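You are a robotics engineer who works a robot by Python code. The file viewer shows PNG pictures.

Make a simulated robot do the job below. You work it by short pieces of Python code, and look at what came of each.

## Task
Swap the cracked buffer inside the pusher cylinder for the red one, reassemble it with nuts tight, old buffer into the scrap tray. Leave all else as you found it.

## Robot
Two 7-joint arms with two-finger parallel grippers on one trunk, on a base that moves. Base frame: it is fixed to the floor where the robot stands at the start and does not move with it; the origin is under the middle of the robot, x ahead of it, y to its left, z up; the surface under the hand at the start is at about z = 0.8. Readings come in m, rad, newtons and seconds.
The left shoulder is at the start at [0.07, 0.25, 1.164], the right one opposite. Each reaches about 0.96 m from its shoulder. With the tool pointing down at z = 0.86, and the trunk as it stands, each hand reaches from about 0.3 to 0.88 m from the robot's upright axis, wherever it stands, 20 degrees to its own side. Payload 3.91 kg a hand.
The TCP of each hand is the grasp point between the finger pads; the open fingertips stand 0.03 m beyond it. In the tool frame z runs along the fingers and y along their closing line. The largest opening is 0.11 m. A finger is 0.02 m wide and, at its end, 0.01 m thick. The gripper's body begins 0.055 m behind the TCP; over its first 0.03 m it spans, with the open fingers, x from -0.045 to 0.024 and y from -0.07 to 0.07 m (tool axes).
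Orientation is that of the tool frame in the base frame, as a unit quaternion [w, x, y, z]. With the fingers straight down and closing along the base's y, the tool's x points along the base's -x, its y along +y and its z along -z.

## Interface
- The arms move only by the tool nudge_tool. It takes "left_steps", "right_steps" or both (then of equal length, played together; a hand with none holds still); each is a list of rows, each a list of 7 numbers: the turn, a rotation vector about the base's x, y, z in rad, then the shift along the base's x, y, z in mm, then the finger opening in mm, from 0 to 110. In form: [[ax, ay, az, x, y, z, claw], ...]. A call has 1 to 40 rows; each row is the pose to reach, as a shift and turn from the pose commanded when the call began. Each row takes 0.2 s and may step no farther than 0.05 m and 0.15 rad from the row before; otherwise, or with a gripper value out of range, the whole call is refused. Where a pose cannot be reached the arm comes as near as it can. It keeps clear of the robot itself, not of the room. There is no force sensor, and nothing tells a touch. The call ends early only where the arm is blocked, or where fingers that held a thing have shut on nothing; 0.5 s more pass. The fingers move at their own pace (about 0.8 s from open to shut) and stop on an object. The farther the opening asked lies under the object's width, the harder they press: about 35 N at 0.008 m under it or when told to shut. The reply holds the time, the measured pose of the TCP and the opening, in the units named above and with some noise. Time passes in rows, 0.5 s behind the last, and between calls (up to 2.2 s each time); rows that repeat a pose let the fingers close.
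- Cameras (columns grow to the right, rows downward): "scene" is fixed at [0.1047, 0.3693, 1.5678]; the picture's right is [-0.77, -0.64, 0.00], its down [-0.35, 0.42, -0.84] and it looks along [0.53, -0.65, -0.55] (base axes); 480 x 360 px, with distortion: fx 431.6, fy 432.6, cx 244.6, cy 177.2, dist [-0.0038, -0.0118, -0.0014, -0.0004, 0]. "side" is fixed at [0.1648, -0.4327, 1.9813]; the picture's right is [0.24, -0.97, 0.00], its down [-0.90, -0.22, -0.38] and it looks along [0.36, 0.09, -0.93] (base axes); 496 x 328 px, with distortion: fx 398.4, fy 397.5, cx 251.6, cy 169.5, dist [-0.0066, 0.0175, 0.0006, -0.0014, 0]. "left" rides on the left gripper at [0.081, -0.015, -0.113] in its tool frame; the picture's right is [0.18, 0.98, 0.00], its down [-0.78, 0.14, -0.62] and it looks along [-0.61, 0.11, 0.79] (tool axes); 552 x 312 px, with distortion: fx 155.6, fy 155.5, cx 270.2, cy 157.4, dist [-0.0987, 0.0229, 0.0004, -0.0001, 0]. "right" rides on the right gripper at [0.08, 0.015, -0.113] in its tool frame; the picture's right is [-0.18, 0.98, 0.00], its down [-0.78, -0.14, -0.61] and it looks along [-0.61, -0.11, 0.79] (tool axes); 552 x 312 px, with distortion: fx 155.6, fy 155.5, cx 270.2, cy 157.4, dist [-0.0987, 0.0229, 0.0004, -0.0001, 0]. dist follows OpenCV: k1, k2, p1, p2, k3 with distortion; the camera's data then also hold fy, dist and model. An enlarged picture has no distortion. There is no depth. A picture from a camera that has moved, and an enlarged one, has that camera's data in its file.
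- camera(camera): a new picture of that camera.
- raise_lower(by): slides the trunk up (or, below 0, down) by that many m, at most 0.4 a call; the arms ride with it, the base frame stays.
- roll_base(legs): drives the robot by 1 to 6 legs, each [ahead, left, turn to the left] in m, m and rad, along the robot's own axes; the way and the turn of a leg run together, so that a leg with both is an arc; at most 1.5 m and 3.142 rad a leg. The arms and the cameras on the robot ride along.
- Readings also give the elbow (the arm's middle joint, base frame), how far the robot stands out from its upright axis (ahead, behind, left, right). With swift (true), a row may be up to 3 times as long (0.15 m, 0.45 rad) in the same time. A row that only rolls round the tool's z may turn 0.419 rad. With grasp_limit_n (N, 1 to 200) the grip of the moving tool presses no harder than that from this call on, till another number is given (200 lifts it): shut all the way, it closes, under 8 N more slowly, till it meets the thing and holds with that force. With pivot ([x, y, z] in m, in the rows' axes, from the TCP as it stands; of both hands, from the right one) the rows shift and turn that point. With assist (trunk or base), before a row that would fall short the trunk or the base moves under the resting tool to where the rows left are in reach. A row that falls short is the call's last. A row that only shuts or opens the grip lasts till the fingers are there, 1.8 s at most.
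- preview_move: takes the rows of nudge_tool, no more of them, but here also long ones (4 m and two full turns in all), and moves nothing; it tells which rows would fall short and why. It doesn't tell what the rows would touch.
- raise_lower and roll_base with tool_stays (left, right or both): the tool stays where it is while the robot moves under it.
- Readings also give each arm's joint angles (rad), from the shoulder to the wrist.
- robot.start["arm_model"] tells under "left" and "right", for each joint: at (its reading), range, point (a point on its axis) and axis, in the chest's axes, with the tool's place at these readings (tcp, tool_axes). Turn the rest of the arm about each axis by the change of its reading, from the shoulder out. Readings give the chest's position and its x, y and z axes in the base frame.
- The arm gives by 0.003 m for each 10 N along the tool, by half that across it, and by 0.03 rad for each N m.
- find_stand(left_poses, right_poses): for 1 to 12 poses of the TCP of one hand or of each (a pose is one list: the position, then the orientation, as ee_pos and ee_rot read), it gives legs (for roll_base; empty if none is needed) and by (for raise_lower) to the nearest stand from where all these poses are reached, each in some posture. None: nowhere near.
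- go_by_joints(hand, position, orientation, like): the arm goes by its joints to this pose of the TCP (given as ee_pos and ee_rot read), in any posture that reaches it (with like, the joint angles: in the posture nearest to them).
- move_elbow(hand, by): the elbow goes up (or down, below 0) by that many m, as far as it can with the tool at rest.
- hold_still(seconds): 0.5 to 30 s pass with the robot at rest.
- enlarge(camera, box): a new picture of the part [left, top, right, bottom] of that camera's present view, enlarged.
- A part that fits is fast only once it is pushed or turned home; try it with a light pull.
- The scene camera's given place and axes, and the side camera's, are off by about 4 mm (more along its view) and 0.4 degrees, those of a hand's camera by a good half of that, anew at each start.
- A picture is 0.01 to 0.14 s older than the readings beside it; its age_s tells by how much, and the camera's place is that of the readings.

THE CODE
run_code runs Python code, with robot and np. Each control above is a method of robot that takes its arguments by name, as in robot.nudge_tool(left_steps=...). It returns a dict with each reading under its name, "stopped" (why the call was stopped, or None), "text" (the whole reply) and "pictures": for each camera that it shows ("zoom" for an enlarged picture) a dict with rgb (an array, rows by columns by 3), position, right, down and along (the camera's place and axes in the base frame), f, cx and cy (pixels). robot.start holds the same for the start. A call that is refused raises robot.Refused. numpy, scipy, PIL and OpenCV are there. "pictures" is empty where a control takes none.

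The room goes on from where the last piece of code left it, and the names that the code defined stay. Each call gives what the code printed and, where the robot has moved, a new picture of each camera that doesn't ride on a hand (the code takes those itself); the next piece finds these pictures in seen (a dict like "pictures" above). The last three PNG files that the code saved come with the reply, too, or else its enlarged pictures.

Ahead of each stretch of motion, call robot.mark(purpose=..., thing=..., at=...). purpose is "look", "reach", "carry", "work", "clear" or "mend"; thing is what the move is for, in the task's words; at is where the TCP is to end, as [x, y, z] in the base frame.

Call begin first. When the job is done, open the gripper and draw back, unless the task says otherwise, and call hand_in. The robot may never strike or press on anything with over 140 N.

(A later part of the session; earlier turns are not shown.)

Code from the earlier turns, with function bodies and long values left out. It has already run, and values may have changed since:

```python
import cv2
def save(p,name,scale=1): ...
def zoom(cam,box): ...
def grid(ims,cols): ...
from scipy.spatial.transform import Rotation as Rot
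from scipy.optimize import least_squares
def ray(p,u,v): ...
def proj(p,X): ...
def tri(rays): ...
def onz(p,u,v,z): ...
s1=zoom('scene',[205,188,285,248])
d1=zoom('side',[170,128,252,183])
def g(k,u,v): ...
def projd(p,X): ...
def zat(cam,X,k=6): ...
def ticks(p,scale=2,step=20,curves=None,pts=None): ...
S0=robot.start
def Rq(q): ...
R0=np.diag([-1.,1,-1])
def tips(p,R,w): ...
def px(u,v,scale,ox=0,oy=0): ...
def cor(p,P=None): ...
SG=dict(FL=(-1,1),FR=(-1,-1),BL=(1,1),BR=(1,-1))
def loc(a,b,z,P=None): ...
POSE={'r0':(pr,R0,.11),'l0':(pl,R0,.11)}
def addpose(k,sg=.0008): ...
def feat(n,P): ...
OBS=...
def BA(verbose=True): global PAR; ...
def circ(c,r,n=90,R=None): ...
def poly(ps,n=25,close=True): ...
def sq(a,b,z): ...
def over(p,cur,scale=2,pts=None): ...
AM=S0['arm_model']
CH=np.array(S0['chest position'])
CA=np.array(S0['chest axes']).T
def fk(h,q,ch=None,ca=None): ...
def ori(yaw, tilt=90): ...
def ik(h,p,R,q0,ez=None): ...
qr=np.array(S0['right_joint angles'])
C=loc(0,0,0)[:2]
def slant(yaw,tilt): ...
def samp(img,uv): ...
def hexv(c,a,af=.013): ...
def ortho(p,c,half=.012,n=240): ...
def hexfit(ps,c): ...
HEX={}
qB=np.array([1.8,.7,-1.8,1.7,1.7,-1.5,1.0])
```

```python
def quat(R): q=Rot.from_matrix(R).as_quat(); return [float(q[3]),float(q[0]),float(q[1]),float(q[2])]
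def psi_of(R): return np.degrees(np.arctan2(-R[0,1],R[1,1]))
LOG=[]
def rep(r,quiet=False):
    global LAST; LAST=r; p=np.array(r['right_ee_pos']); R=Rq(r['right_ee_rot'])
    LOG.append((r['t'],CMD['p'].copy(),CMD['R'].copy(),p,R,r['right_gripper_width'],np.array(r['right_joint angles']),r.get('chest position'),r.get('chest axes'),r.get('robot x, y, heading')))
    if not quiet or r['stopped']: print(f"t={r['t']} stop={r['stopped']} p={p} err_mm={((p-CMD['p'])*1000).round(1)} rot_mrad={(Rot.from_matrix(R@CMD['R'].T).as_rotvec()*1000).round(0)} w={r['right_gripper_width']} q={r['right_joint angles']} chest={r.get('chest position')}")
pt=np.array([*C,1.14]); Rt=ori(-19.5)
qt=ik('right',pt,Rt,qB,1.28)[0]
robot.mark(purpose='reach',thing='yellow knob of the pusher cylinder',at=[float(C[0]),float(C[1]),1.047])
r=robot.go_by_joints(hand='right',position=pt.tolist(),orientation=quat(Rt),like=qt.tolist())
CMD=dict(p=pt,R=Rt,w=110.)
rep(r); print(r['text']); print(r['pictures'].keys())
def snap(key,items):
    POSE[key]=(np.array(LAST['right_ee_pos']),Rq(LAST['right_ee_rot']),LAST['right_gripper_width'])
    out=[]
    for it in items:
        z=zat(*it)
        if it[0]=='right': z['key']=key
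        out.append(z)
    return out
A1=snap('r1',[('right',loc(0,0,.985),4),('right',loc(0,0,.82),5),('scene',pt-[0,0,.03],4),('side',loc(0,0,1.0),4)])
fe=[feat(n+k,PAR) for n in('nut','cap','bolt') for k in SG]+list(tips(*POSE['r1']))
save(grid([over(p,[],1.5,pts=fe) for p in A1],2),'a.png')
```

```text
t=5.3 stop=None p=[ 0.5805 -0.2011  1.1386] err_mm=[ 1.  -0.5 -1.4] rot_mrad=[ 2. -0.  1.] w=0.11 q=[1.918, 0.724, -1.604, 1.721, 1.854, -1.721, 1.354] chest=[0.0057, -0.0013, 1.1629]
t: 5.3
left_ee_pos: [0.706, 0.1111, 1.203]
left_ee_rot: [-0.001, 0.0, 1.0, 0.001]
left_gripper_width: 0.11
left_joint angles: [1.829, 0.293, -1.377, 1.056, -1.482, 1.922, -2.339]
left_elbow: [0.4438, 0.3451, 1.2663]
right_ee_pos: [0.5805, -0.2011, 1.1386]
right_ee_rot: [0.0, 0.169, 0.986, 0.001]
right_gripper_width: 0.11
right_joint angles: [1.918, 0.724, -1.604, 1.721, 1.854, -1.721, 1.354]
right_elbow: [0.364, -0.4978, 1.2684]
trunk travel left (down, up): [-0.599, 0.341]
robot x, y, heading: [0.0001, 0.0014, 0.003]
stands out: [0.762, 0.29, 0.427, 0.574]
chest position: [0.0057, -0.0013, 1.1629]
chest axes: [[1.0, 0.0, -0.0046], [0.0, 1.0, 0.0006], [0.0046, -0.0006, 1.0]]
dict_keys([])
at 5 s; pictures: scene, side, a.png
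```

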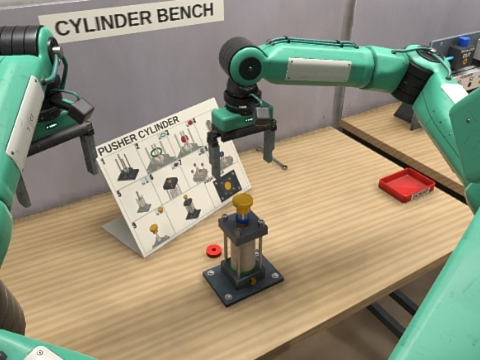

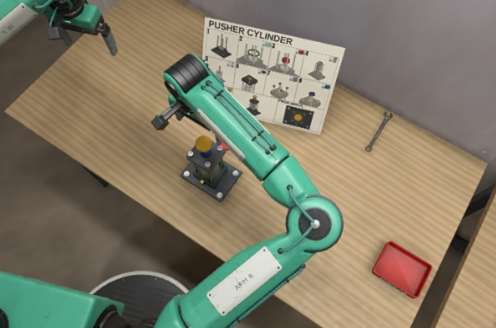

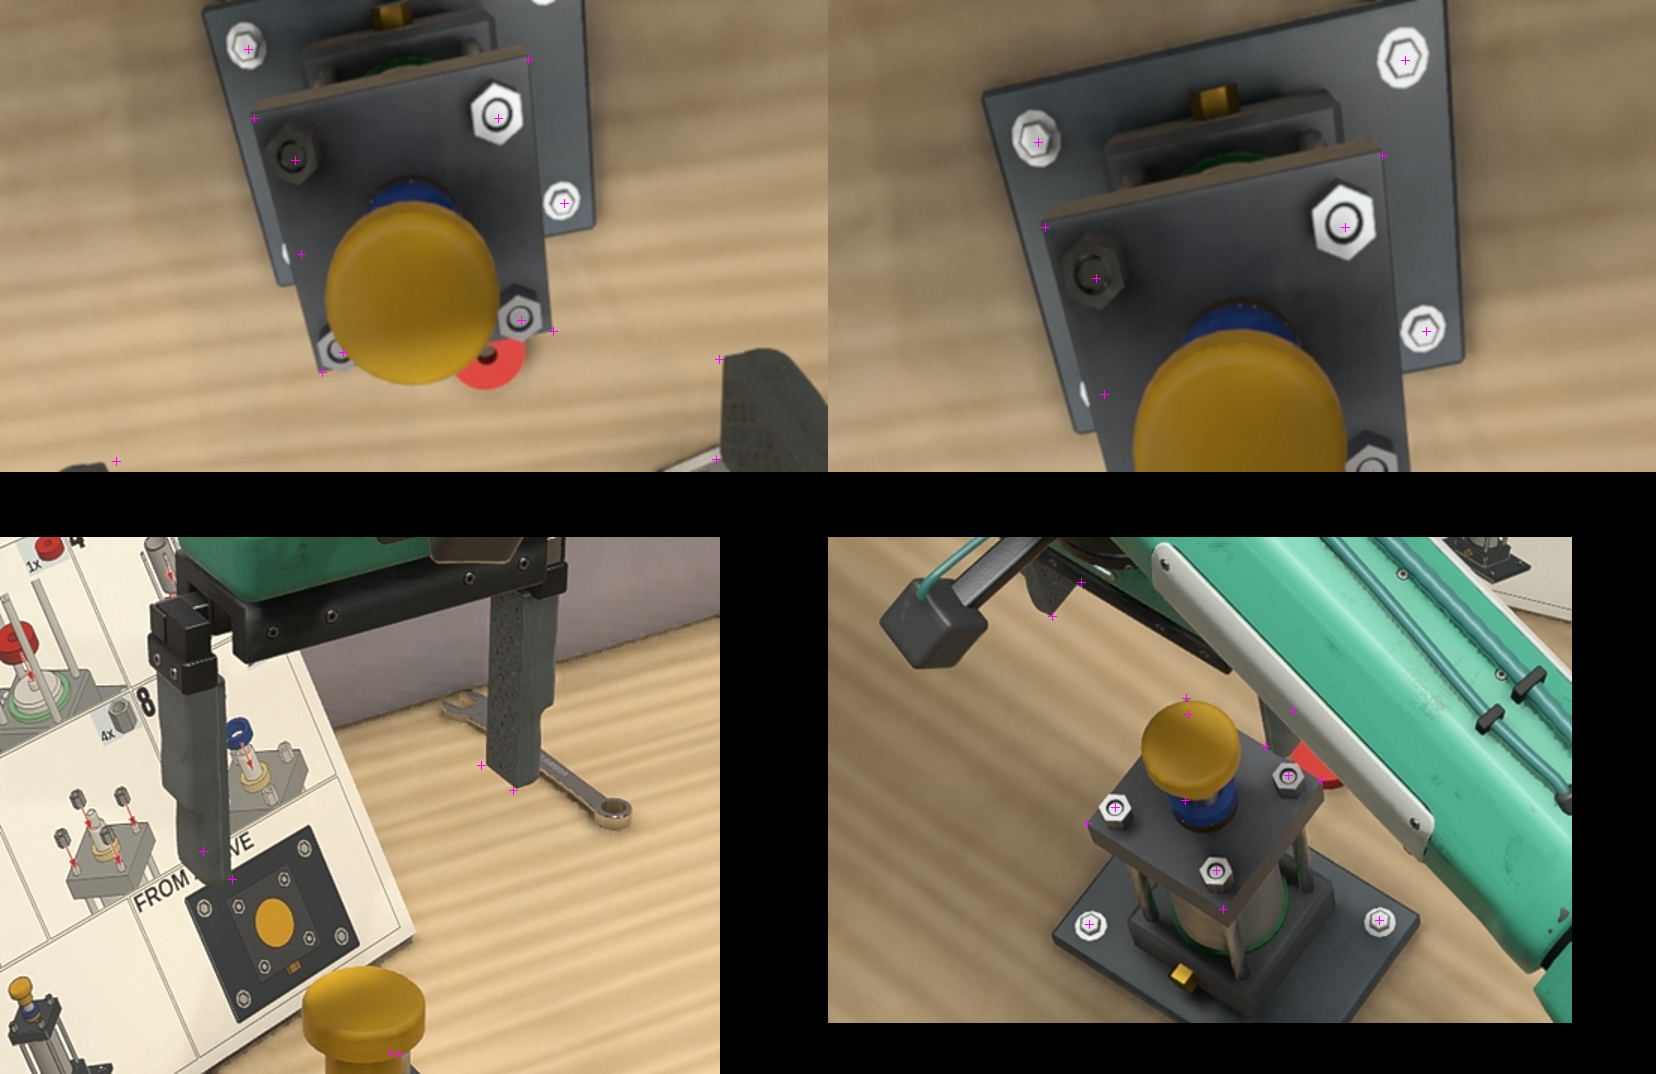

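```python
addpose('r1',.0006); POSE['r1']=((POSE['r1'][0]+pt)/2,Rt,.11)
a,b,c,d=A1
OBS+=[(a,'nutFL',px(497,113,1.5),1),(a,'nutFR',px(293,155,1.5),1),(a,'nutBL',px(519,318,1.5),1),(a,'nutBR',px(340,349,1.5),1.5),(b,'boltFR',px(1036,141,1.5,828),1),(b,'boltFL',px(1405,59,1.5,828),1),(b,'boltBL',px(1424,331,1.5,828),1),(a,'red',px(487,357,1.5),1.5),
(c,('tip','r1',1,-1),px(519,788,1.5,0,537),1.5),(c,('tip','r1',-1,-1),px(487,762,1.5,0,537),1.5),(c,('tip','r1',1,1),px(231,879,1.5,0,537),1.5),(d,('tip','r1',1,1),px(1051,617,1.5,828,537),1.5),(d,('tip','r1',-1,1),px(1079,583,1.5,828,537),1.5)]
BA(); C=loc(0,0,0)[:2]
def plan(wps,acc=.6,wmax=.68):
    # wps: dicts p, R(optional), w(optional, from the start of this leg), v, b (corner radius at this point)
    P=[CMD['p']];Rs=[CMD['R']];W=[CMD['w']];V=[0];B=[0]
    for w in wps:
        P.append(np.array(w['p'],float)); Rs.append(w.get('R',Rs[-1])); W.append(w.get('w',W[-1])); V.append(w.get('v',.22)); B.append(w.get('b',0))
    n=len(P)-1; Ls=[max(np.linalg.norm(P[i+1]-P[i]),1e-6) for i in range(n)]
    rv=[Rot.from_matrix(Rs[i+1]@Rs[i].T).as_rotvec() if 'rv' not in wps[i] else np.array(wps[i]['rv']) for i in range(n)]
    us=np.linspace(0,n,200*n+1); seg=np.minimum(us.astype(int),n-1); fr=us-seg
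    pos=np.array([P[i]+(P[i+1]-P[i])*f for i,f in zip(seg,fr)]); cum=np.r_[0,np.cumsum(Ls)]; s=cum[seg]+fr*np.array(Ls)[seg]
    for i in range(1,n):
        b=min(B[i],Ls[i-1]*(.5 if B[i-1]>0 else .95),Ls[i]*(.5 if B[i+1]>0 else .95))
        if b>0:
            m=np.abs(s-cum[i])<b; t=((s[m]-cum[i]+b)/(2*b))[:,None]
            A=P[i]+(P[i-1]-P[i])*b/Ls[i-1]; Cc=P[i]+(P[i+1]-P[i])*b/Ls[i]; pos[m]=(1-t)**2*A+2*t*(1-t)*P[i]+t*t*Cc
    ds=np.linalg.norm(np.diff(pos,axis=0),axis=1); da=np.array([np.linalg.norm(rv[i])/200 for i in seg[:-1]])
    de=np.maximum(np.maximum(ds,da*.1),1e-9); vm=de/np.maximum(np.maximum(ds/np.array(V)[seg[:-1]+1],da/wmax),1e-9)
    v=np.r_[0,np.minimum(vm[:-1],vm[1:]),0]
    for k in range(len(de)): v[k+1]=min(v[k+1],np.sqrt(v[k]**2+2*acc*de[k]))
    for k in range(len(de)-1,-1,-1): v[k]=min(v[k],np.sqrt(v[k+1]**2+2*acc*de[k]))
    T=np.r_[0,np.cumsum(2*de/(v[:-1]+v[1:]))]; N=max(1,int(np.ceil(T[-1]/.2))); out=[]
    for t in np.linspace(0,T[-1],N+1)[1:]:
        u=np.interp(t,T,us); i=min(int(u),n-1)
        out.append((np.array([np.interp(t,T,pos[:,j]) for j in range(3)]),Rot.from_rotvec(rv[i]*(u-i)).as_matrix()@Rs[i],W[i+1]))
    return out
def rows_of(ps): return [[*map(float,Rot.from_matrix(R@CMD['R'].T).as_rotvec()),*map(float,(p-CMD['p'])*1000),float(w)] for p,R,w in ps]
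class Stop(Exception): pass
def play(ps,quiet=False,**kw):
    for k in range(0,len(ps),40):
        ch=ps[k:k+40]; r=robot.nudge_tool(right_steps=rows_of(ch),**kw)
        CMD.update(p=ch[-1][0].copy(),R=ch[-1][1].copy(),w=ch[-1][2]); rep(r,quiet)
        if r['stopped']: print(r['text']); raise Stop(r['stopped'])
    return r
def go(*wps,**kw): return play(plan(wps),**kw)
def grip(w,**kw): return play([(CMD['p'],CMD['R'],w)],**kw)
def T(xy,ztip): return np.array([xy[0],xy[1],ztip+.03])
def mark(purpose,thing,at): robot.mark(purpose=purpose,thing=thing,at=[float(x) for x in at])
go(dict(p=T(C,1.045),w=62),dict(p=T(C,1.015),v=.08))
r=grip(0); print(r['text'][-300:], r['pictures'].keys())
A2=snap('r2',[('right',loc(0,0,1.01),4),('scene',loc(0,0,1.01),6)])
mark('work','yellow knob',T(C,1.03))
go(dict(p=T(C,1.03),v=.02))
A3=snap('r3',[('right',loc(0,0,1.02),4),('scene',loc(0,0,1.01),6)])
save(grid([over(p,[],1.5) for p in A2+A3],2),'a.png')
```

```text
cx=579.4±0.7 cy=-200.2±0.6 yaw=-340.4±2.1 zn=982.0±1.0 zc=970.3±1.0 zb=815.4±1.4 zk=1033.5±1.2 ba=43.4±0.2 bb=63.9±0.2 ns=29.0±0.1 cs=39.5±0.2 rx=693.0±1.1 ry=-219.9±0.8 rz=811.8±1.9 fx=9.7±0.1 fy=0.9±0.3 fz=30.0±0.5 scenet0=0.3±1.9 scener0=5.3±2.4 scenet1=1.0±2.1 scener1=-0.7±2.1 scenet2=-0.5±1.7 scener2=-0.3±1.2 sidet0=-1.0±1.7 sider0=-1.3±1.7 sidet1=0.2±1.8 sider1=2.6±1.7 sidet2=-4.7±2.2 sider2=-1.3±1.8 rightt0=1.1±0.8 rightr0=-3.8±1.5 rightt1=-1.1±0.8 rightr1=-1.5±1.5 rightt2=1.6±1.2 rightr2=4.2±1.5 leftt0=0.0±2.3 leftr0=-0.0±4.0 leftt1=-0.0±2.3 leftr1=0.0±4.0 leftt2=0.0±3.4 leftr2=-0.0±4.0 r0p0=0.9±0.7 r0c0=-0.4±0.6 r0p1=0.2±0.6 r0c1=-0.2±0.6 r0p2=0.4±0.6 r0c2=-0.2±0.7 l0p0=-0.2±0.7 l0c0=-0.0±0.8 l0p1=0.1±0.7 l0c1=0.0±0.8 l0p2=-0.5±0.6 l0c2=0.0±0.8 r1p0=-0.3±0.5 r1c0=0.3±0.5 r1p1=-0.2±0.5 r1c1=0.1±0.5 r1p2=0.1±0.5 r1c2=0.0±0.6
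rms 0.5614238641751569 [('side', 'capFR', array([-1.4,  2.8]))]
t=6.6 stop=None p=[ 0.5788 -0.2028  1.0466] err_mm=[-0.6 -2.6  1.6] rot_mrad=[ 0.  2. -1.] w=0.0615 q=[1.791, 0.756, -1.667, 1.798, 1.737, -1.585, 1.377] chest=[0.0058, -0.0011, 1.1644]
t=7.7 stop=None p=[ 0.5804 -0.2011  1.0464] err_mm=[ 1.  -0.9  1.4] rot_mrad=[ 6. -3. -1.] w=0.0418 q=[1.791, 0.756, -1.667, 1.798, 1.735, -1.585, 1.377] chest=[0.0056, -0.0007, 1.1644]
urn about the tool's z of: [1.571, -4.363]
trunk travel left (down, up): [-0.599, 0.341]
robot x, y, heading: [0.0001, 0.0014, 0.003]
stands out: [0.762, 0.29, 0.428, 0.584]
chest position: [0.0056, -0.0007, 1.1644]
chest axes: [[1.0, 0.0001, -0.0046], [-0.0001, 1.0, 0.0004], [0.0046, -0.0004, 1.0]] dict_keys([])
t=8.9 stop=None p=[ 0.58   -0.2004  1.059 ] err_mm=[ 0.6 -0.2 -1. ] rot_mrad=[-2.  0. -1.] w=0.0418 q=[1.806, 0.747, -1.655, 1.791, 1.749, -1.607, 1.381] chest=[0.006, -0.0012, 1.1644]
at 9 s; pictures: scene, side, a.png
```

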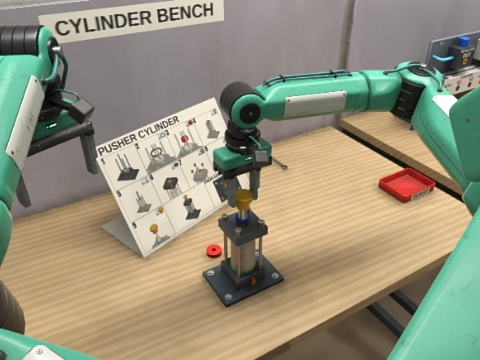

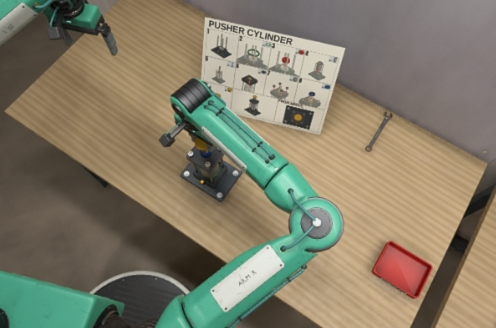

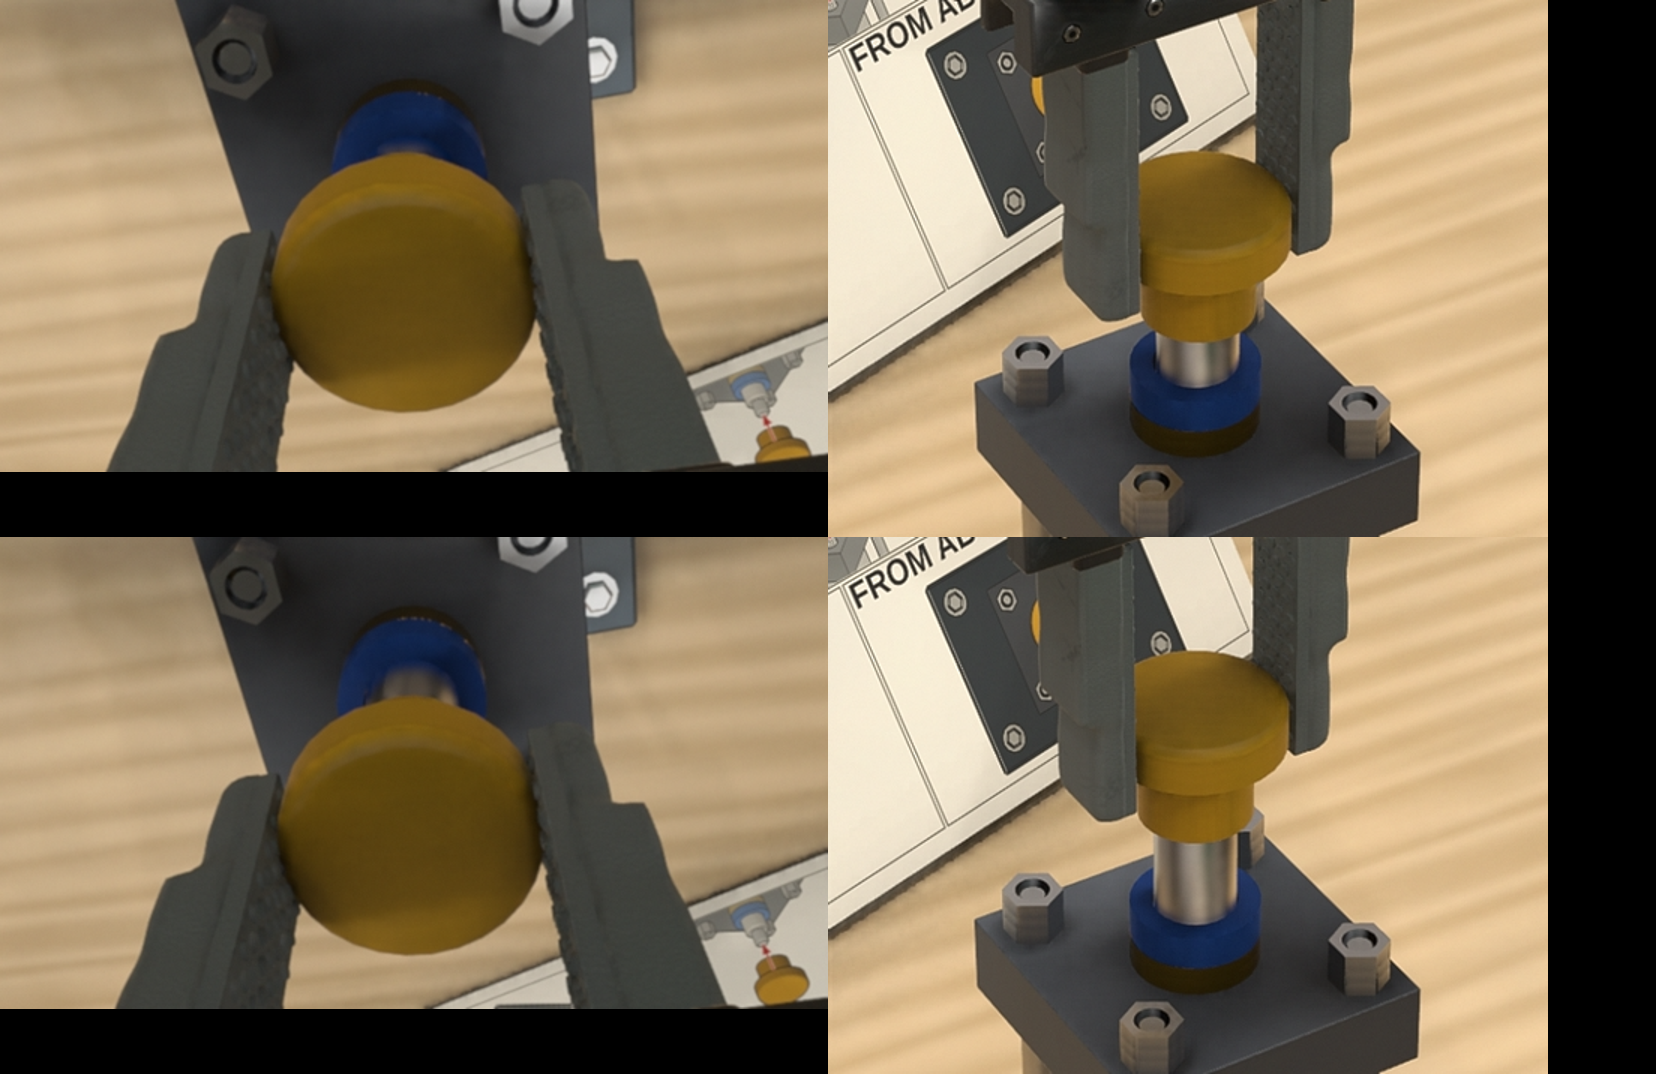

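```python
print(LAST['text'])
ql=np.array(LAST['left_joint angles'])
for yaw in (-65,-80,-95):
  for nm,R in (('top',slant(yaw,10)),('under',ori(yaw,10))):
    p=np.array([*C,1.003])-R[:,2]*.018
    for ez in (1.25,1.1):
        best=min((ik('left',p,R,np.array(q0),ez) for q0 in (ql,[1.8,.5,-1.6,1.5,-2.5,.8,0],[1.8,.5,-1.6,1.5,0,.8,0],[1.8,.5,-1.6,1.5,0,.8,-2])),key=lambda x:round(x[1],3))
        print(yaw,nm,*best)
```

```text
t: 8.9
left_ee_pos: [0.7063, 0.1107, 1.203]
left_ee_rot: [-0.001, 0.0, 1.0, 0.001]
left_gripper_width: 0.11
left_joint angles: [1.829, 0.295, -1.379, 1.058, -1.482, 1.922, -2.339]
left_elbow: [0.4453, 0.3472, 1.2692]
right_ee_pos: [0.58, -0.2004, 1.059]
right_ee_rot: [0.0, 0.17, 0.985, -0.001]
right_gripper_width: 0.0418
right_joint angles: [1.806, 0.747, -1.655, 1.791, 1.749, -1.607, 1.381]
right_elbow: [0.369, -0.5063, 1.2328]
right joints allow a turn about the tool's z of: [1.571, -4.363]
trunk travel left (down, up): [-0.599, 0.341]
robot x, y, heading: [0.0001, 0.0014, 0.003]
stands out: [0.763, 0.29, 0.427, 0.582]
chest position: [0.006, -0.0012, 1.1644]
chest axes: [[1.0, -0.0001, -0.005], [0.0001, 1.0, 0.0008], [0.005, -0.0008, 1.0]]
-65 top [ 1.8106  0.1359 -2.1868  1.7841 -0.6441 -0.564  -0.6281] 8.364270393729845e-05 [0.4598 0.2893 1.2487]
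-65 top [ 1.4224  0.2936 -1.7329  1.7842 -0.1351 -0.3778 -1.5542] 0.0002860148877940274 [0.4538 0.3481 1.1046]
-65 under [ 1.7935  0.1476 -2.1661  1.7842 -0.6312 -0.5508  2.4793] 0.00041407429170039605 [0.4607 0.2937 1.2422]
-65 under [ 1.3962  0.2973 -1.7026  1.7842 -0.0852 -0.3749  1.5123] 0.0003038262375539697 [0.4519 0.3494 1.0952]
-80 top [ 1.8009  0.1583 -2.2037  1.6578 -1.4446 -0.4265  0.0752] 0.00038729549126134824 [0.4597 0.2984 1.2444]
-80 top [ 1.4163  0.311  -1.7039  1.6578 -0.5107  0.0272 -1.2288] 0.0003022622771609961 [0.4519 0.3548 1.1031]
-80 under [ 1.8103  0.1515 -2.2163  1.6576  1.7028  0.4386  0.0802] 0.00027596531961144905 [0.4593 0.2958 1.2479]
-80 under [ 1.4353  0.3083 -1.7279  1.6576 -2.8623 -0.0247 -2.0023] 0.0004520976319334055 [0.4531 0.3538 1.1099]
-95 top [ 1.799   0.1153 -2.2471  1.4802  1.0011  0.6128 -2.4182] 0.0002700209176203063 [0.4616 0.2818 1.2433]
-95 top [ 1.4002  0.2754 -1.6609  1.4805 -0.2461  0.429  -1.5486] 0.000127651597089999 [0.4544 0.3408 1.0972]
-95 under [ 1.8078  0.108  -2.2618  1.4801 -2.1182 -0.6234 -2.4298] 0.0001783585680901567 [0.4611 0.279  1.2466]
-95 under [ 1.4224  0.2731 -1.6922  1.4805 -0.1718  0.4241  1.5375] 0.0003022717585167066 [0.4559 0.34   1.1051]
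at 9 s; pictures: none, as the robot has not moved
```

```python
CMDS={'right':CMD,'left':dict(p=np.array([.7057,.1106,1.203]),R=R0.copy(),w=110.)}; HAND='right'
def use(h):
    global HAND,CMD; HAND=h; CMD=CMDS[h]
def rep(r,quiet=False):
    global LAST; LAST=r; h=HAND; p=np.array(r[h+'_ee_pos']); R=Rq(r[h+'_ee_rot'])
    LOG.append((r['t'],CMD['p'].copy(),CMD['R'].copy(),p,R,r[h+'_gripper_width'],np.array(r[h+'_joint angles']),r.get('chest position'),r.get('chest axes'),h))
    if not quiet or r['stopped']: print(f"{h} t={r['t']} stop={r['stopped']} p={p} err_mm={((p-CMD['p'])*1000).round(1)} rot_mrad={(Rot.from_matrix(R@CMD['R'].T).as_rotvec()*1000).round(0)} w={r[h+'_gripper_width']} q={r[h+'_joint angles']}")
def play(ps,quiet=False,**kw):
    for k in range(0,len(ps),40):
        ch=ps[k:k+40]; r=robot.nudge_tool(**{HAND+'_steps':rows_of(ch)},**kw)
        CMD.update(p=ch[-1][0].copy(),R=ch[-1][1].copy(),w=ch[-1][2]); rep(r,quiet)
        if r['stopped']: print(r['text']); raise Stop(r['stopped'])
    return r
def snap(key,items):
    POSE[key]=(np.array(LAST[HAND+'_ee_pos']),Rq(LAST[HAND+'_ee_rot']),LAST[HAND+'_gripper_width'])
    out=[]
    for it in items:
        z=zat(*it)
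        if it[0]==HAND: z['key']=key
        out.append(z)
    return out
RL=slant(-68,10); pL=np.array([*C,1.002])-RL[:,2]*.019; pre=pL-RL[:,2]*.085+[0,0,.01]
qt=ik('left',pre,RL,np.array([1.8,.14,-2.19,1.74,-.85,-.48,-.45]),1.2)[0]; print(qt)
ok=True
for t in np.linspace(0,1,9):
    a,b,pts=fk('left',ql+(qt-ql)*t); print('  ',a,b[:,2],pts[3],pts[5]); ok&=a[2]>.97 and a[1]>-.115 and a[0]<.83
print(ok)
if ok:
    use('left'); mark('reach','piston rod',pL)
    r=robot.go_by_joints(hand='left',position=pre.tolist(),orientation=quat(RL),like=qt.tolist()); CMD.update(p=pre,R=RL); rep(r)
    A4=snap('l1',[('left',loc(0,0,.99),3),('scene',loc(-.02,.04,1.02),3),('side',pre,4),('right',loc(0,.04,1.0),2.5)])
    fe=[feat(n+k,PAR) for n in('nut','cap','bolt') for k in SG]+list(tips(*POSE['l1']))
    save(grid([over(p,[],1.5,pts=fe) for p in A4],2),'a.png')
```

```text
[ 1.6946  0.4526 -1.9965  1.9937 -0.5669 -0.3875 -0.9591]
   [0.7001 0.1134 1.2072] [ 0.0025  0.0025 -1.    ] [0.4445 0.3487 1.2681] [0.6996 0.1129 1.3972]
   [0.6987 0.0546 1.1722] [ 0.0774 -0.1901 -0.9787] [0.4447 0.3561 1.2599] [0.6839 0.0908 1.3581]
   [ 0.6837 -0.0016  1.1416] [ 0.0978 -0.391  -0.9152] [0.4445 0.3636 1.2516] [0.6651 0.0728 1.3155]
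   [ 0.6586 -0.0504  1.1163] [ 0.0842 -0.5782 -0.8116] [0.444  0.3712 1.2433] [0.6425 0.0595 1.2705]
   [ 0.6285 -0.0885  1.0965] [ 0.0653 -0.7352 -0.6748] [0.4431 0.3788 1.235 ] [0.616  0.0512 1.2247]
   [ 0.5989 -0.1137  1.0809] [ 0.0703 -0.8517 -0.5193] [0.4419 0.3865 1.2268] [0.5854 0.0481 1.1795]
   [ 0.5738 -0.125   1.0668] [ 0.1203 -0.9223 -0.3674] [0.4403 0.3942 1.2186] [0.5508 0.0502 1.1366]
   [ 0.5549 -0.1223  1.0508] [ 0.2228 -0.9437 -0.2447] [0.4383 0.402  1.2105] [0.5125 0.057  1.0973]
   [ 0.541  -0.1052  1.0301] [ 0.3689 -0.9131 -0.1736] [0.4359 0.4098 1.2025] [0.4708 0.0682 1.063 ]
False
at 9 s; pictures: none, as the robot has not moved
```

```python
pre=pL-RL[:,2]*.15+[0.02,0.01,.01]
qt=ik('left',pre,RL,np.array([1.8,.14,-2.19,1.74,-.85,-.48,-.45]),1.2)[0]; print(qt)
ok=True
for t in np.linspace(0,1,9):
    a,b,pts=fk('left',ql+(qt-ql)*t); print('  ',a,b[:,2],pts[3],pts[5]); ok&=a[2]>.97 and a[1]>-.08 and a[0]<.83
print(ok)
if ok:
    use('left'); mark('reach','piston rod',pL)
    r=robot.go_by_joints(hand='left',position=pre.tolist(),orientation=quat(RL),like=qt.tolist()); CMD.update(p=pre,R=RL); rep(r)
    A4=snap('l1',[('left',loc(0,0,.99),3),('scene',loc(-.02,.04,1.02),3),('side',pre,4),('scene',pre,4)])
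    fe=[feat(n+k,PAR) for n in('nut','cap','bolt') for k in SG]+list(tips(*POSE['l1']))
    save(grid([over(p,[],1.5,pts=fe) for p in A4],2),'a.png')
```

```text
[ 1.7093  0.6485 -1.9955  2.0873 -0.6845 -0.2916 -0.8959]
   [0.7001 0.1134 1.2072] [ 0.0025  0.0025 -1.    ] [0.4445 0.3487 1.2681] [0.6996 0.1129 1.3972]
   [0.7007 0.0705 1.1733] [ 0.0868 -0.1736 -0.981 ] [0.4419 0.3656 1.2599] [0.6842 0.1035 1.3597]
   [0.6891 0.029  1.1424] [ 0.1219 -0.3598 -0.9251] [0.4384 0.3823 1.2516] [0.6658 0.0974 1.3181]
   [ 0.6673 -0.0073  1.1158] [ 0.1228 -0.5387 -0.8336] [0.434  0.3989 1.2433] [0.6438 0.0951 1.2741]
   [ 0.6391 -0.0354  1.0943] [ 0.1125 -0.6951 -0.7101] [0.4286 0.4153 1.235 ] [0.6177 0.0967 1.2291]
   [ 0.609  -0.0533  1.0779] [ 0.1162 -0.8177 -0.5639] [0.4223 0.4315 1.2267] [0.5869 0.1021 1.185 ]
   [ 0.5808 -0.0596  1.0653] [ 0.1549 -0.8984 -0.411 ] [0.4151 0.4474 1.2185] [0.5513 0.1111 1.1434]
   [ 0.5568 -0.0538  1.054 ] [ 0.24   -0.9315 -0.2733] [0.4069 0.463  1.2105] [0.5112 0.1232 1.1059]
   [ 0.537  -0.0359  1.0413] [ 0.3689 -0.9131 -0.1736] [0.3978 0.4783 1.2026] [0.4669 0.1376 1.0743]
True
left t=12.9 stop=None p=[ 0.5379 -0.0356  1.0413] err_mm=[ 0.9  0.3 -0. ] rot_mrad=[-1.  2. -3.] w=0.11 q=[1.707, 0.661, -1.983, 2.101, -0.649, -0.286, -0.935]
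at 13 s; pictures: scene, side, a.png
```

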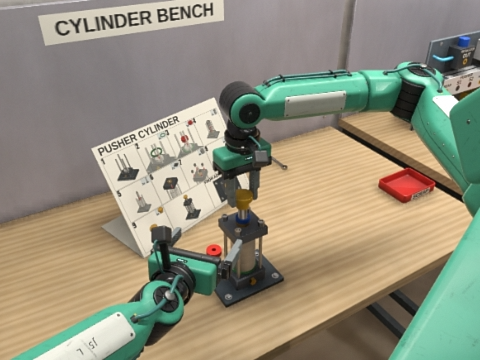

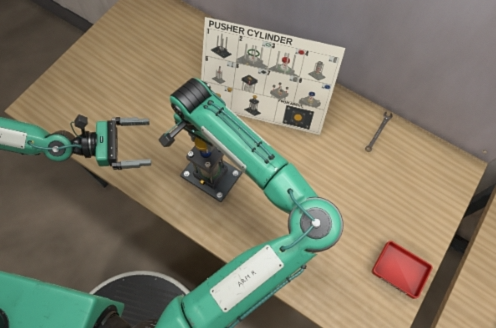

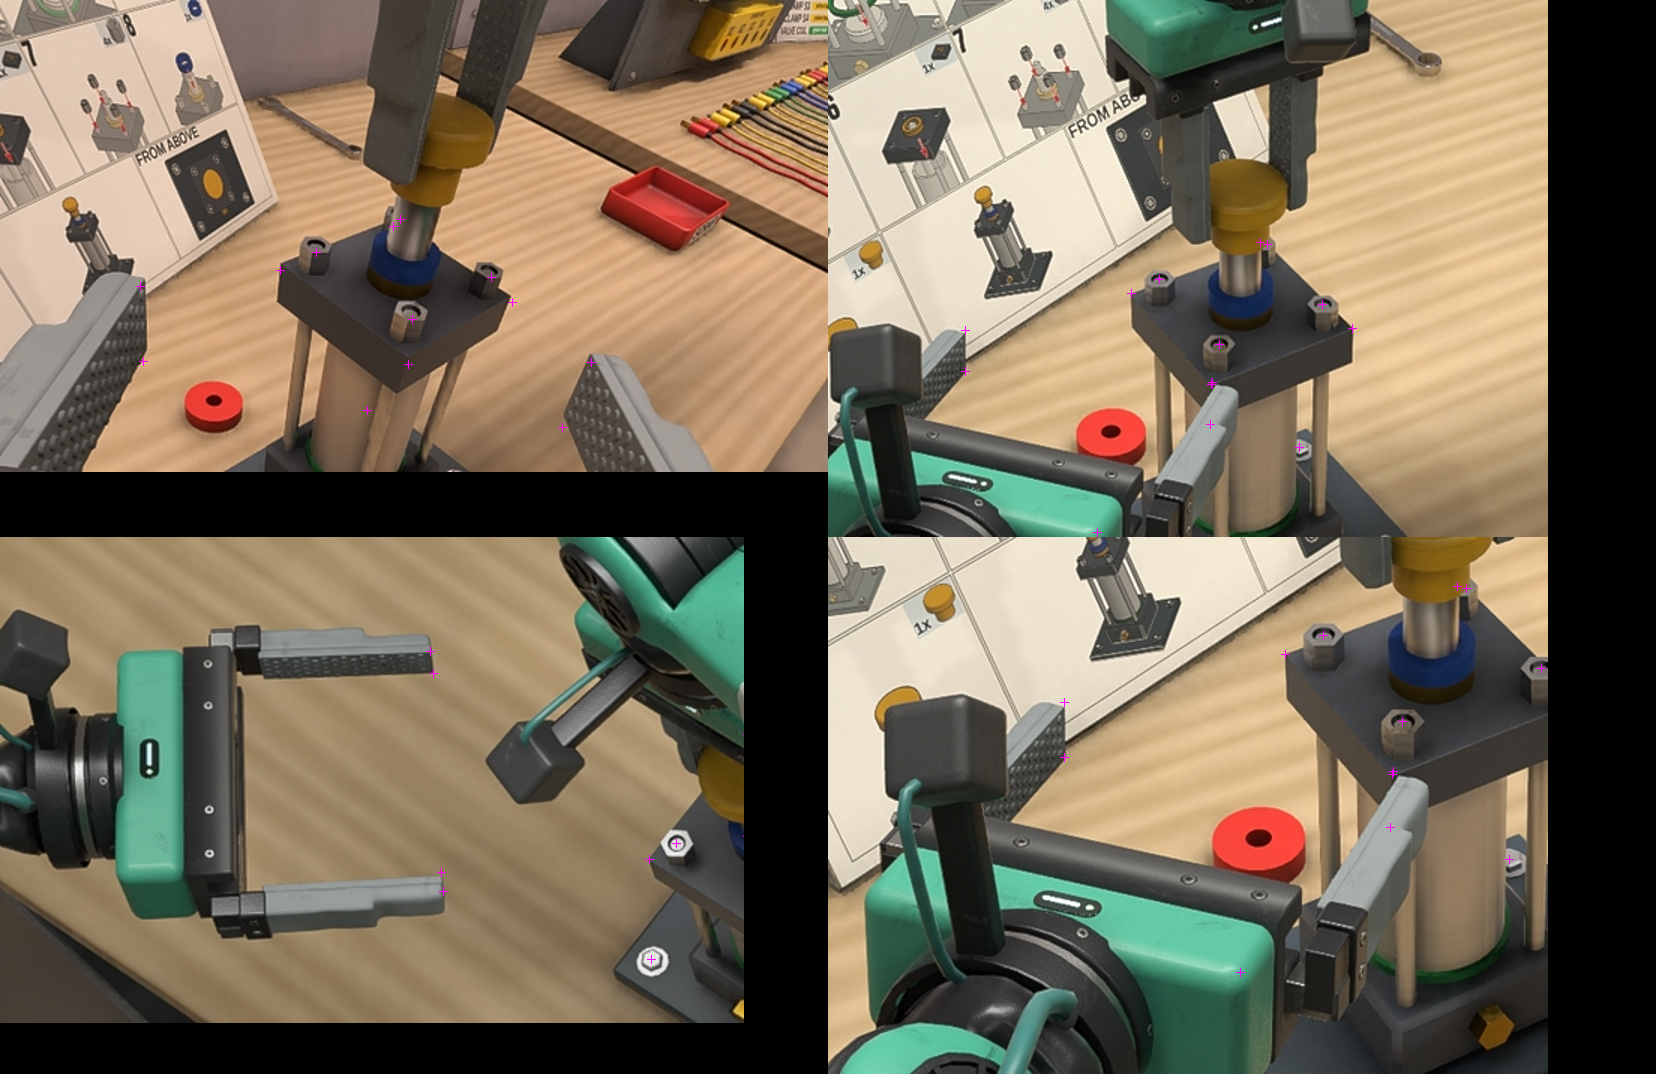

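```python
addpose('l1',.0006); POSE['l1']=((POSE['l1'][0]+pre)/2,RL,.11)
a,b,c,d=A4
OBS+=[(a,'nutFL',px(410,313,1.5),1),(a,'nutFR',px(489,271,1.5),1),(a,'nutBL',px(315,246,1.5),1),(a,'red',px(214,401,1.5),1),(a,'capFL',px(406,357,1.5),1.5),(a,'capBL',px(279,264,1.5),1.5),(a,'capFR',px(511,296,1.5),1.5),
(a,('tip','l1',1,-1),px(144,279,1.5),1.5),(a,('tip','l1',-1,-1),px(147,352,1.5),1.5),(a,('tip','l1',1,1),px(591,353,1.5),1.5),(a,('tip','l1',-1,1),px(563,416,1.5),1.5),
(c,('tip','l1',1,-1),px(432,652,1.5,0,537),1.5),(c,('tip','l1',-1,-1),px(434,673,1.5,0,537),1.5),(c,('tip','l1',1,1),px(442,876,1.5,0,537),1.5),(d,('tip','l1',1,-1),px(1063,704,1.5,828,537),1.5),(d,('tip','l1',-1,-1),px(1063,755,1.5,828,537),1.5),(d,('tip','l1',1,1),px(1398,776,1.5,828,537),1.5)]
BA()
go(dict(p=pL-RL[:,2]*.07,w=42,b=.03,v=.18),dict(p=pL,v=.08))
A5=snap('l2',[('left',loc(0,0,1.0),4),('scene',loc(0,0,1.02),5)])
grip(0)
use('right'); mark('work','yellow knob',T(C,1.042))
go(dict(p=T(C,1.040),v=.015)); print(LAST['left_ee_pos'],LAST['left_gripper_width'],pL)
A6=snap('r4',[('left',loc(0,0,1.0),4),('scene',loc(0,0,1.02),5)])
save(grid([over(p,[],1.5) for p in A5+A6],2),'a.png')
```

```text
cx=579.6±0.5 cy=-200.2±0.5 yaw=-340.2±2.1 zn=982.2±0.7 zc=970.5±0.7 zb=815.7±1.1 zk=1033.6±1.0 ba=43.4±0.2 bb=63.9±0.2 ns=29.0±0.1 cs=39.5±0.1 rx=693.1±0.9 ry=-219.8±0.8 rz=812.3±1.5 fx=9.7±0.1 fy=0.9±0.2 fz=30.0±0.4 scenet0=0.7±1.7 scener0=5.7±2.2 scenet1=1.2±1.9 scener1=-1.3±1.9 scenet2=-0.2±1.6 scener2=-0.5±1.1 sidet0=-0.9±1.7 sider0=-1.1±1.6 sidet1=0.0±1.8 sider1=2.5±1.6 sidet2=-4.6±2.2 sider2=-1.7±1.7 rightt0=1.2±0.7 rightr0=-3.9±1.4 rightt1=-0.9±0.8 rightr1=-1.3±1.5 rightt2=1.7±1.1 rightr2=4.2±1.4 leftt0=-0.0±0.9 leftr0=-3.3±2.9 leftt1=2.4±1.0 leftr1=0.6±2.7 leftt2=-3.3±1.2 leftr2=2.3±2.8 r0p0=1.1±0.7 r0c0=-0.4±0.6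 r0p1=0.2±0.6 r0c1=-0.2±0.6 r0p2=0.5±0.6 r0c2=-0.2±0.7 l0p0=-0.3±0.6 l0c0=0.0±0.8 l0p1=0.1±0.6 l0c1=-0.0±0.8 l0p2=-0.3±0.6 l0c2=-0.0±0.8 r1p0=-0.2±0.5 r1c0=0.3±0.5 r1p1=-0.1±0.5 r1c1=0.1±0.5 r1p2=0.2±0.5 r1c2=0.0±0.6 l1p0=-0.1±0.5 l1c0=-0.1±0.6 l1p1=-0.2±0.5 l1c1=0.2±0.6 l1p2=-0.2±0.5 l1c2=-0.0±0.6
rms 0.5217811304340584 [('side', 'capFR', array([-1.4,  2.9]))]
left t=15.3 stop=None p=[ 0.5724 -0.1838  1.0046] err_mm=[ 0.  -1.  -0.7] rot_mrad=[-0.  5. -2.] w=0.0423 q=[1.646, 0.251, -1.977, 1.785, -0.565, -0.386, -0.922]
left t=16.0 stop=None p=[ 0.5721 -0.1825  1.0038] err_mm=[-0.3  0.3 -1.5] rot_mrad=[-1.  4. -5.] w=0.0194 q=[1.641, 0.253, -1.976, 1.785, -0.569, -0.386, -0.923]
right t=17.3 stop=None p=[ 0.5789 -0.2001  1.0706] err_mm=[-0.5  0.1  0.6] rot_mrad=[-0. -2. -1.] w=0.0418 q=[1.827, 0.745, -1.655, 1.784, 1.768, -1.618, 1.375]
[0.5717, -0.1828, 1.0038] 0.0193 [ 0.5724 -0.1828  1.0053]
at 17 s; pictures: scene, side, a.png
```

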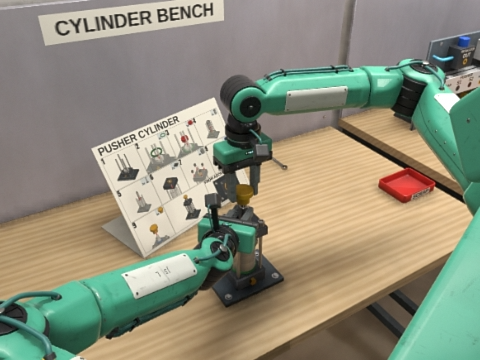

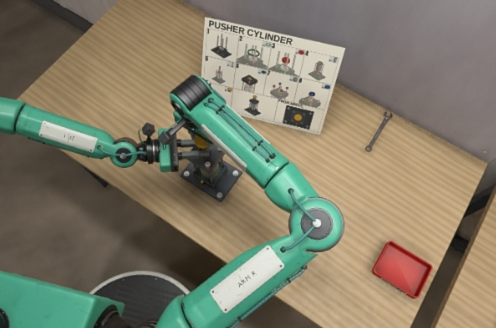

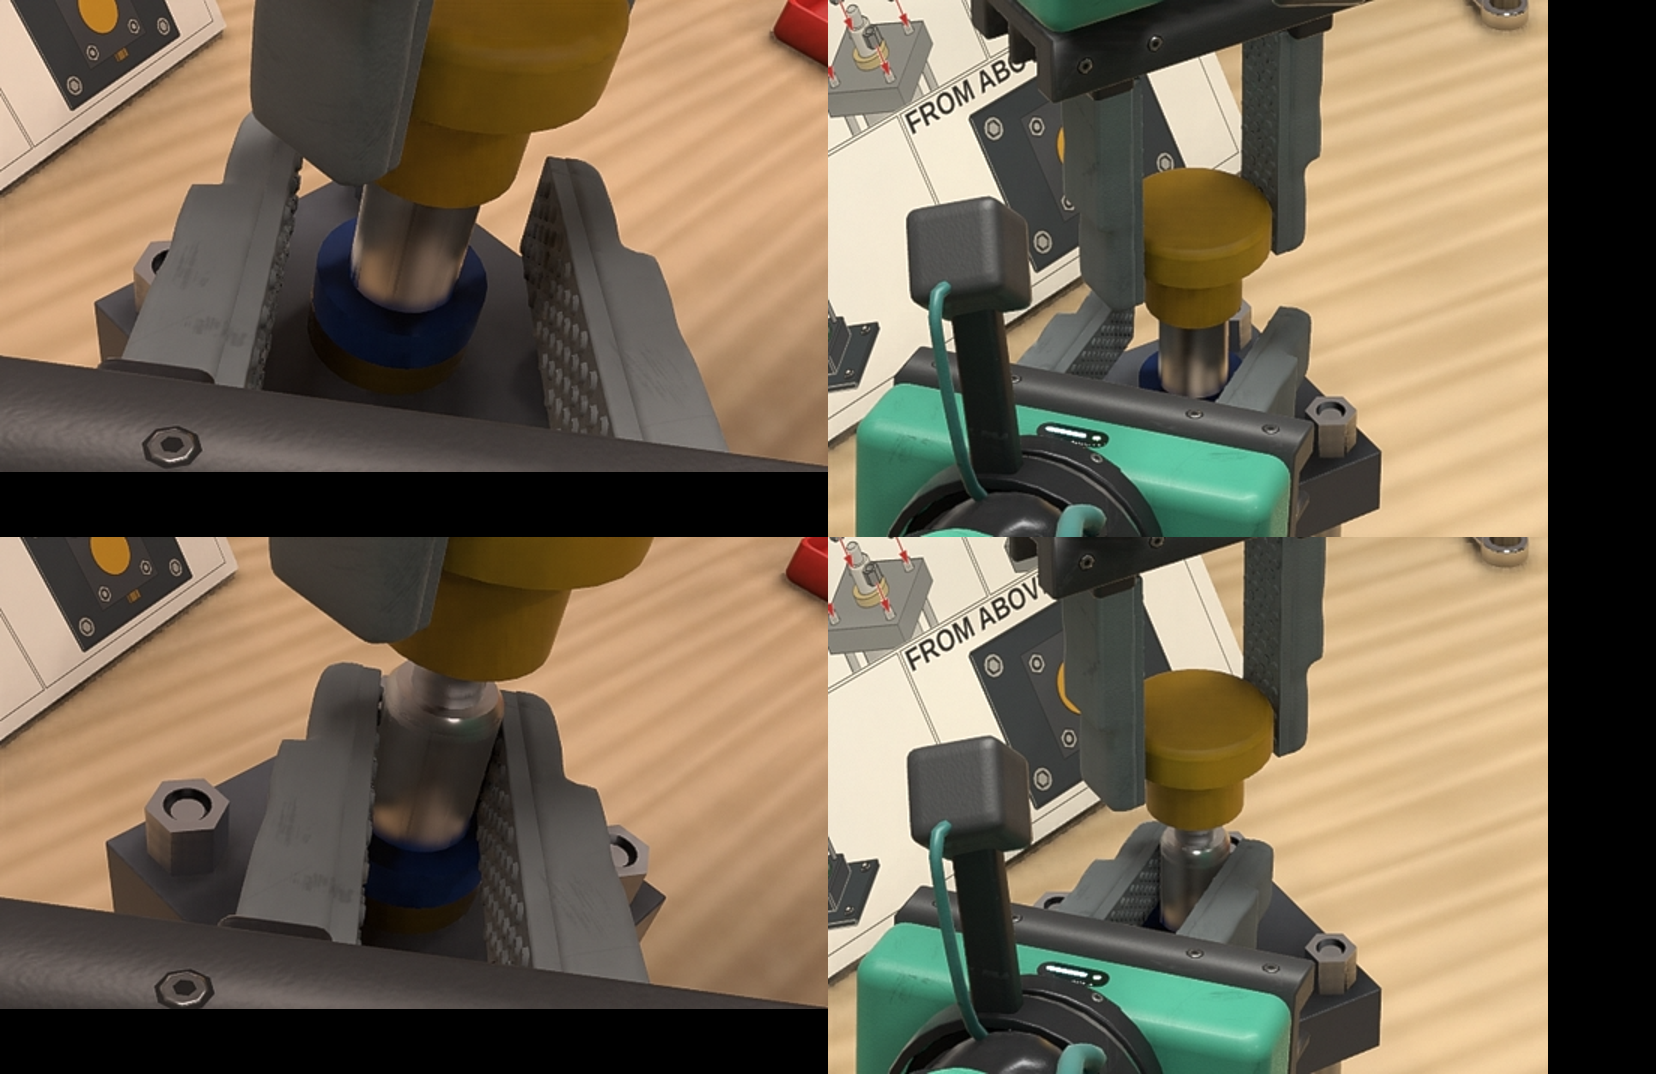

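```python
C=loc(0,0,0)[:2]
PARK=dict(knob=loc(.02,-.24,0)[:2],ring=loc(-.04,-.24,0)[:2],cap=loc(0,-.345,0)[:2],tube=loc(-.115,-.25,0)[:2],
 BL=loc(0,-.155,0)[:2],BR=loc(-.036,-.155,0)[:2],FL=loc(-.072,-.155,0)[:2],FR=loc(-.108,-.155,0)[:2])
print(PARK)
use('right'); k=PARK['knob']; mark('carry','yellow knob',T(k,.8115))
go(dict(p=T(C,1.085),v=.1,b=.03),dict(p=T((C+k)/2,1.06),b=.06),dict(p=T(k,.92),b=.06),dict(p=T(k,.83)),dict(p=T(k,.8115),v=.04))
B1=snap('r5',[('right',[*k,.815],4),('scene',[*k,.82],6)])
use('left'); mark('work','piston rod',pL-[0,0,.003])
go(dict(p=pL-[0,0,.003],v=.02))
LP=np.array([.60,-.01,1.06]); mark('clear','piston rod',LP)
grip(42)
go(dict(p=pL-RL[:,2]*.07+[0,0,.005],v=.12,b=.035),dict(p=LP))
B2=snap('l3',[('left',loc(0,0,.99),6),('scene',loc(0,0,.99),6)])
save(grid([over(p,[circ([*k,.8],.014)],1.5) for p in B1+B2],2),'a.png')
```

```text
{'knob': array([ 0.5184, -0.4331]), 'ring': array([ 0.4618, -0.4131]), 'cap': array([ 0.4645, -0.5254]), 'tube': array([ 0.3878, -0.3975]), 'BL': array([ 0.5279, -0.3463]), 'BR': array([ 0.4939, -0.3343]), 'FL': array([ 0.46  , -0.3223]), 'FR': array([ 0.4261, -0.3103])}
right t=20.7 stop=None p=[ 0.5182 -0.433   0.8428] err_mm=[-0.2  0.1  1.3] rot_mrad=[-0. -2. -1.] w=0.0418 q=[1.538, 1.239, -1.873, 1.848, 1.459, -1.25, 0.969]
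left t=21.1 stop=None p=[ 0.5728 -0.1827  1.0037] err_mm=[0.4 0.1 1.4] rot_mrad=[-3.  1. -1.] w=0.0193 q=[1.628, 0.255, -1.97, 1.778, -0.581, -0.384, -0.923]
left t=21.7 stop=None p=[ 0.5715 -0.1838  1.0011] err_mm=[-0.9 -1.  -1.2] rot_mrad=[-4.  2. -4.] w=0.0421 q=[1.625, 0.257, -1.97, 1.78, -0.585, -0.384, -0.923]
left t=23.8 stop=None p=[ 0.5992 -0.0109  1.0613] err_mm=[-0.8 -0.9  1.3] rot_mrad=[-3.  4. -3.] w=0.0421 q=[1.604, 0.719, -1.792, 1.939, -0.714, -0.042, -0.901]
at 24 s; pictures: scene, side, a.png
```

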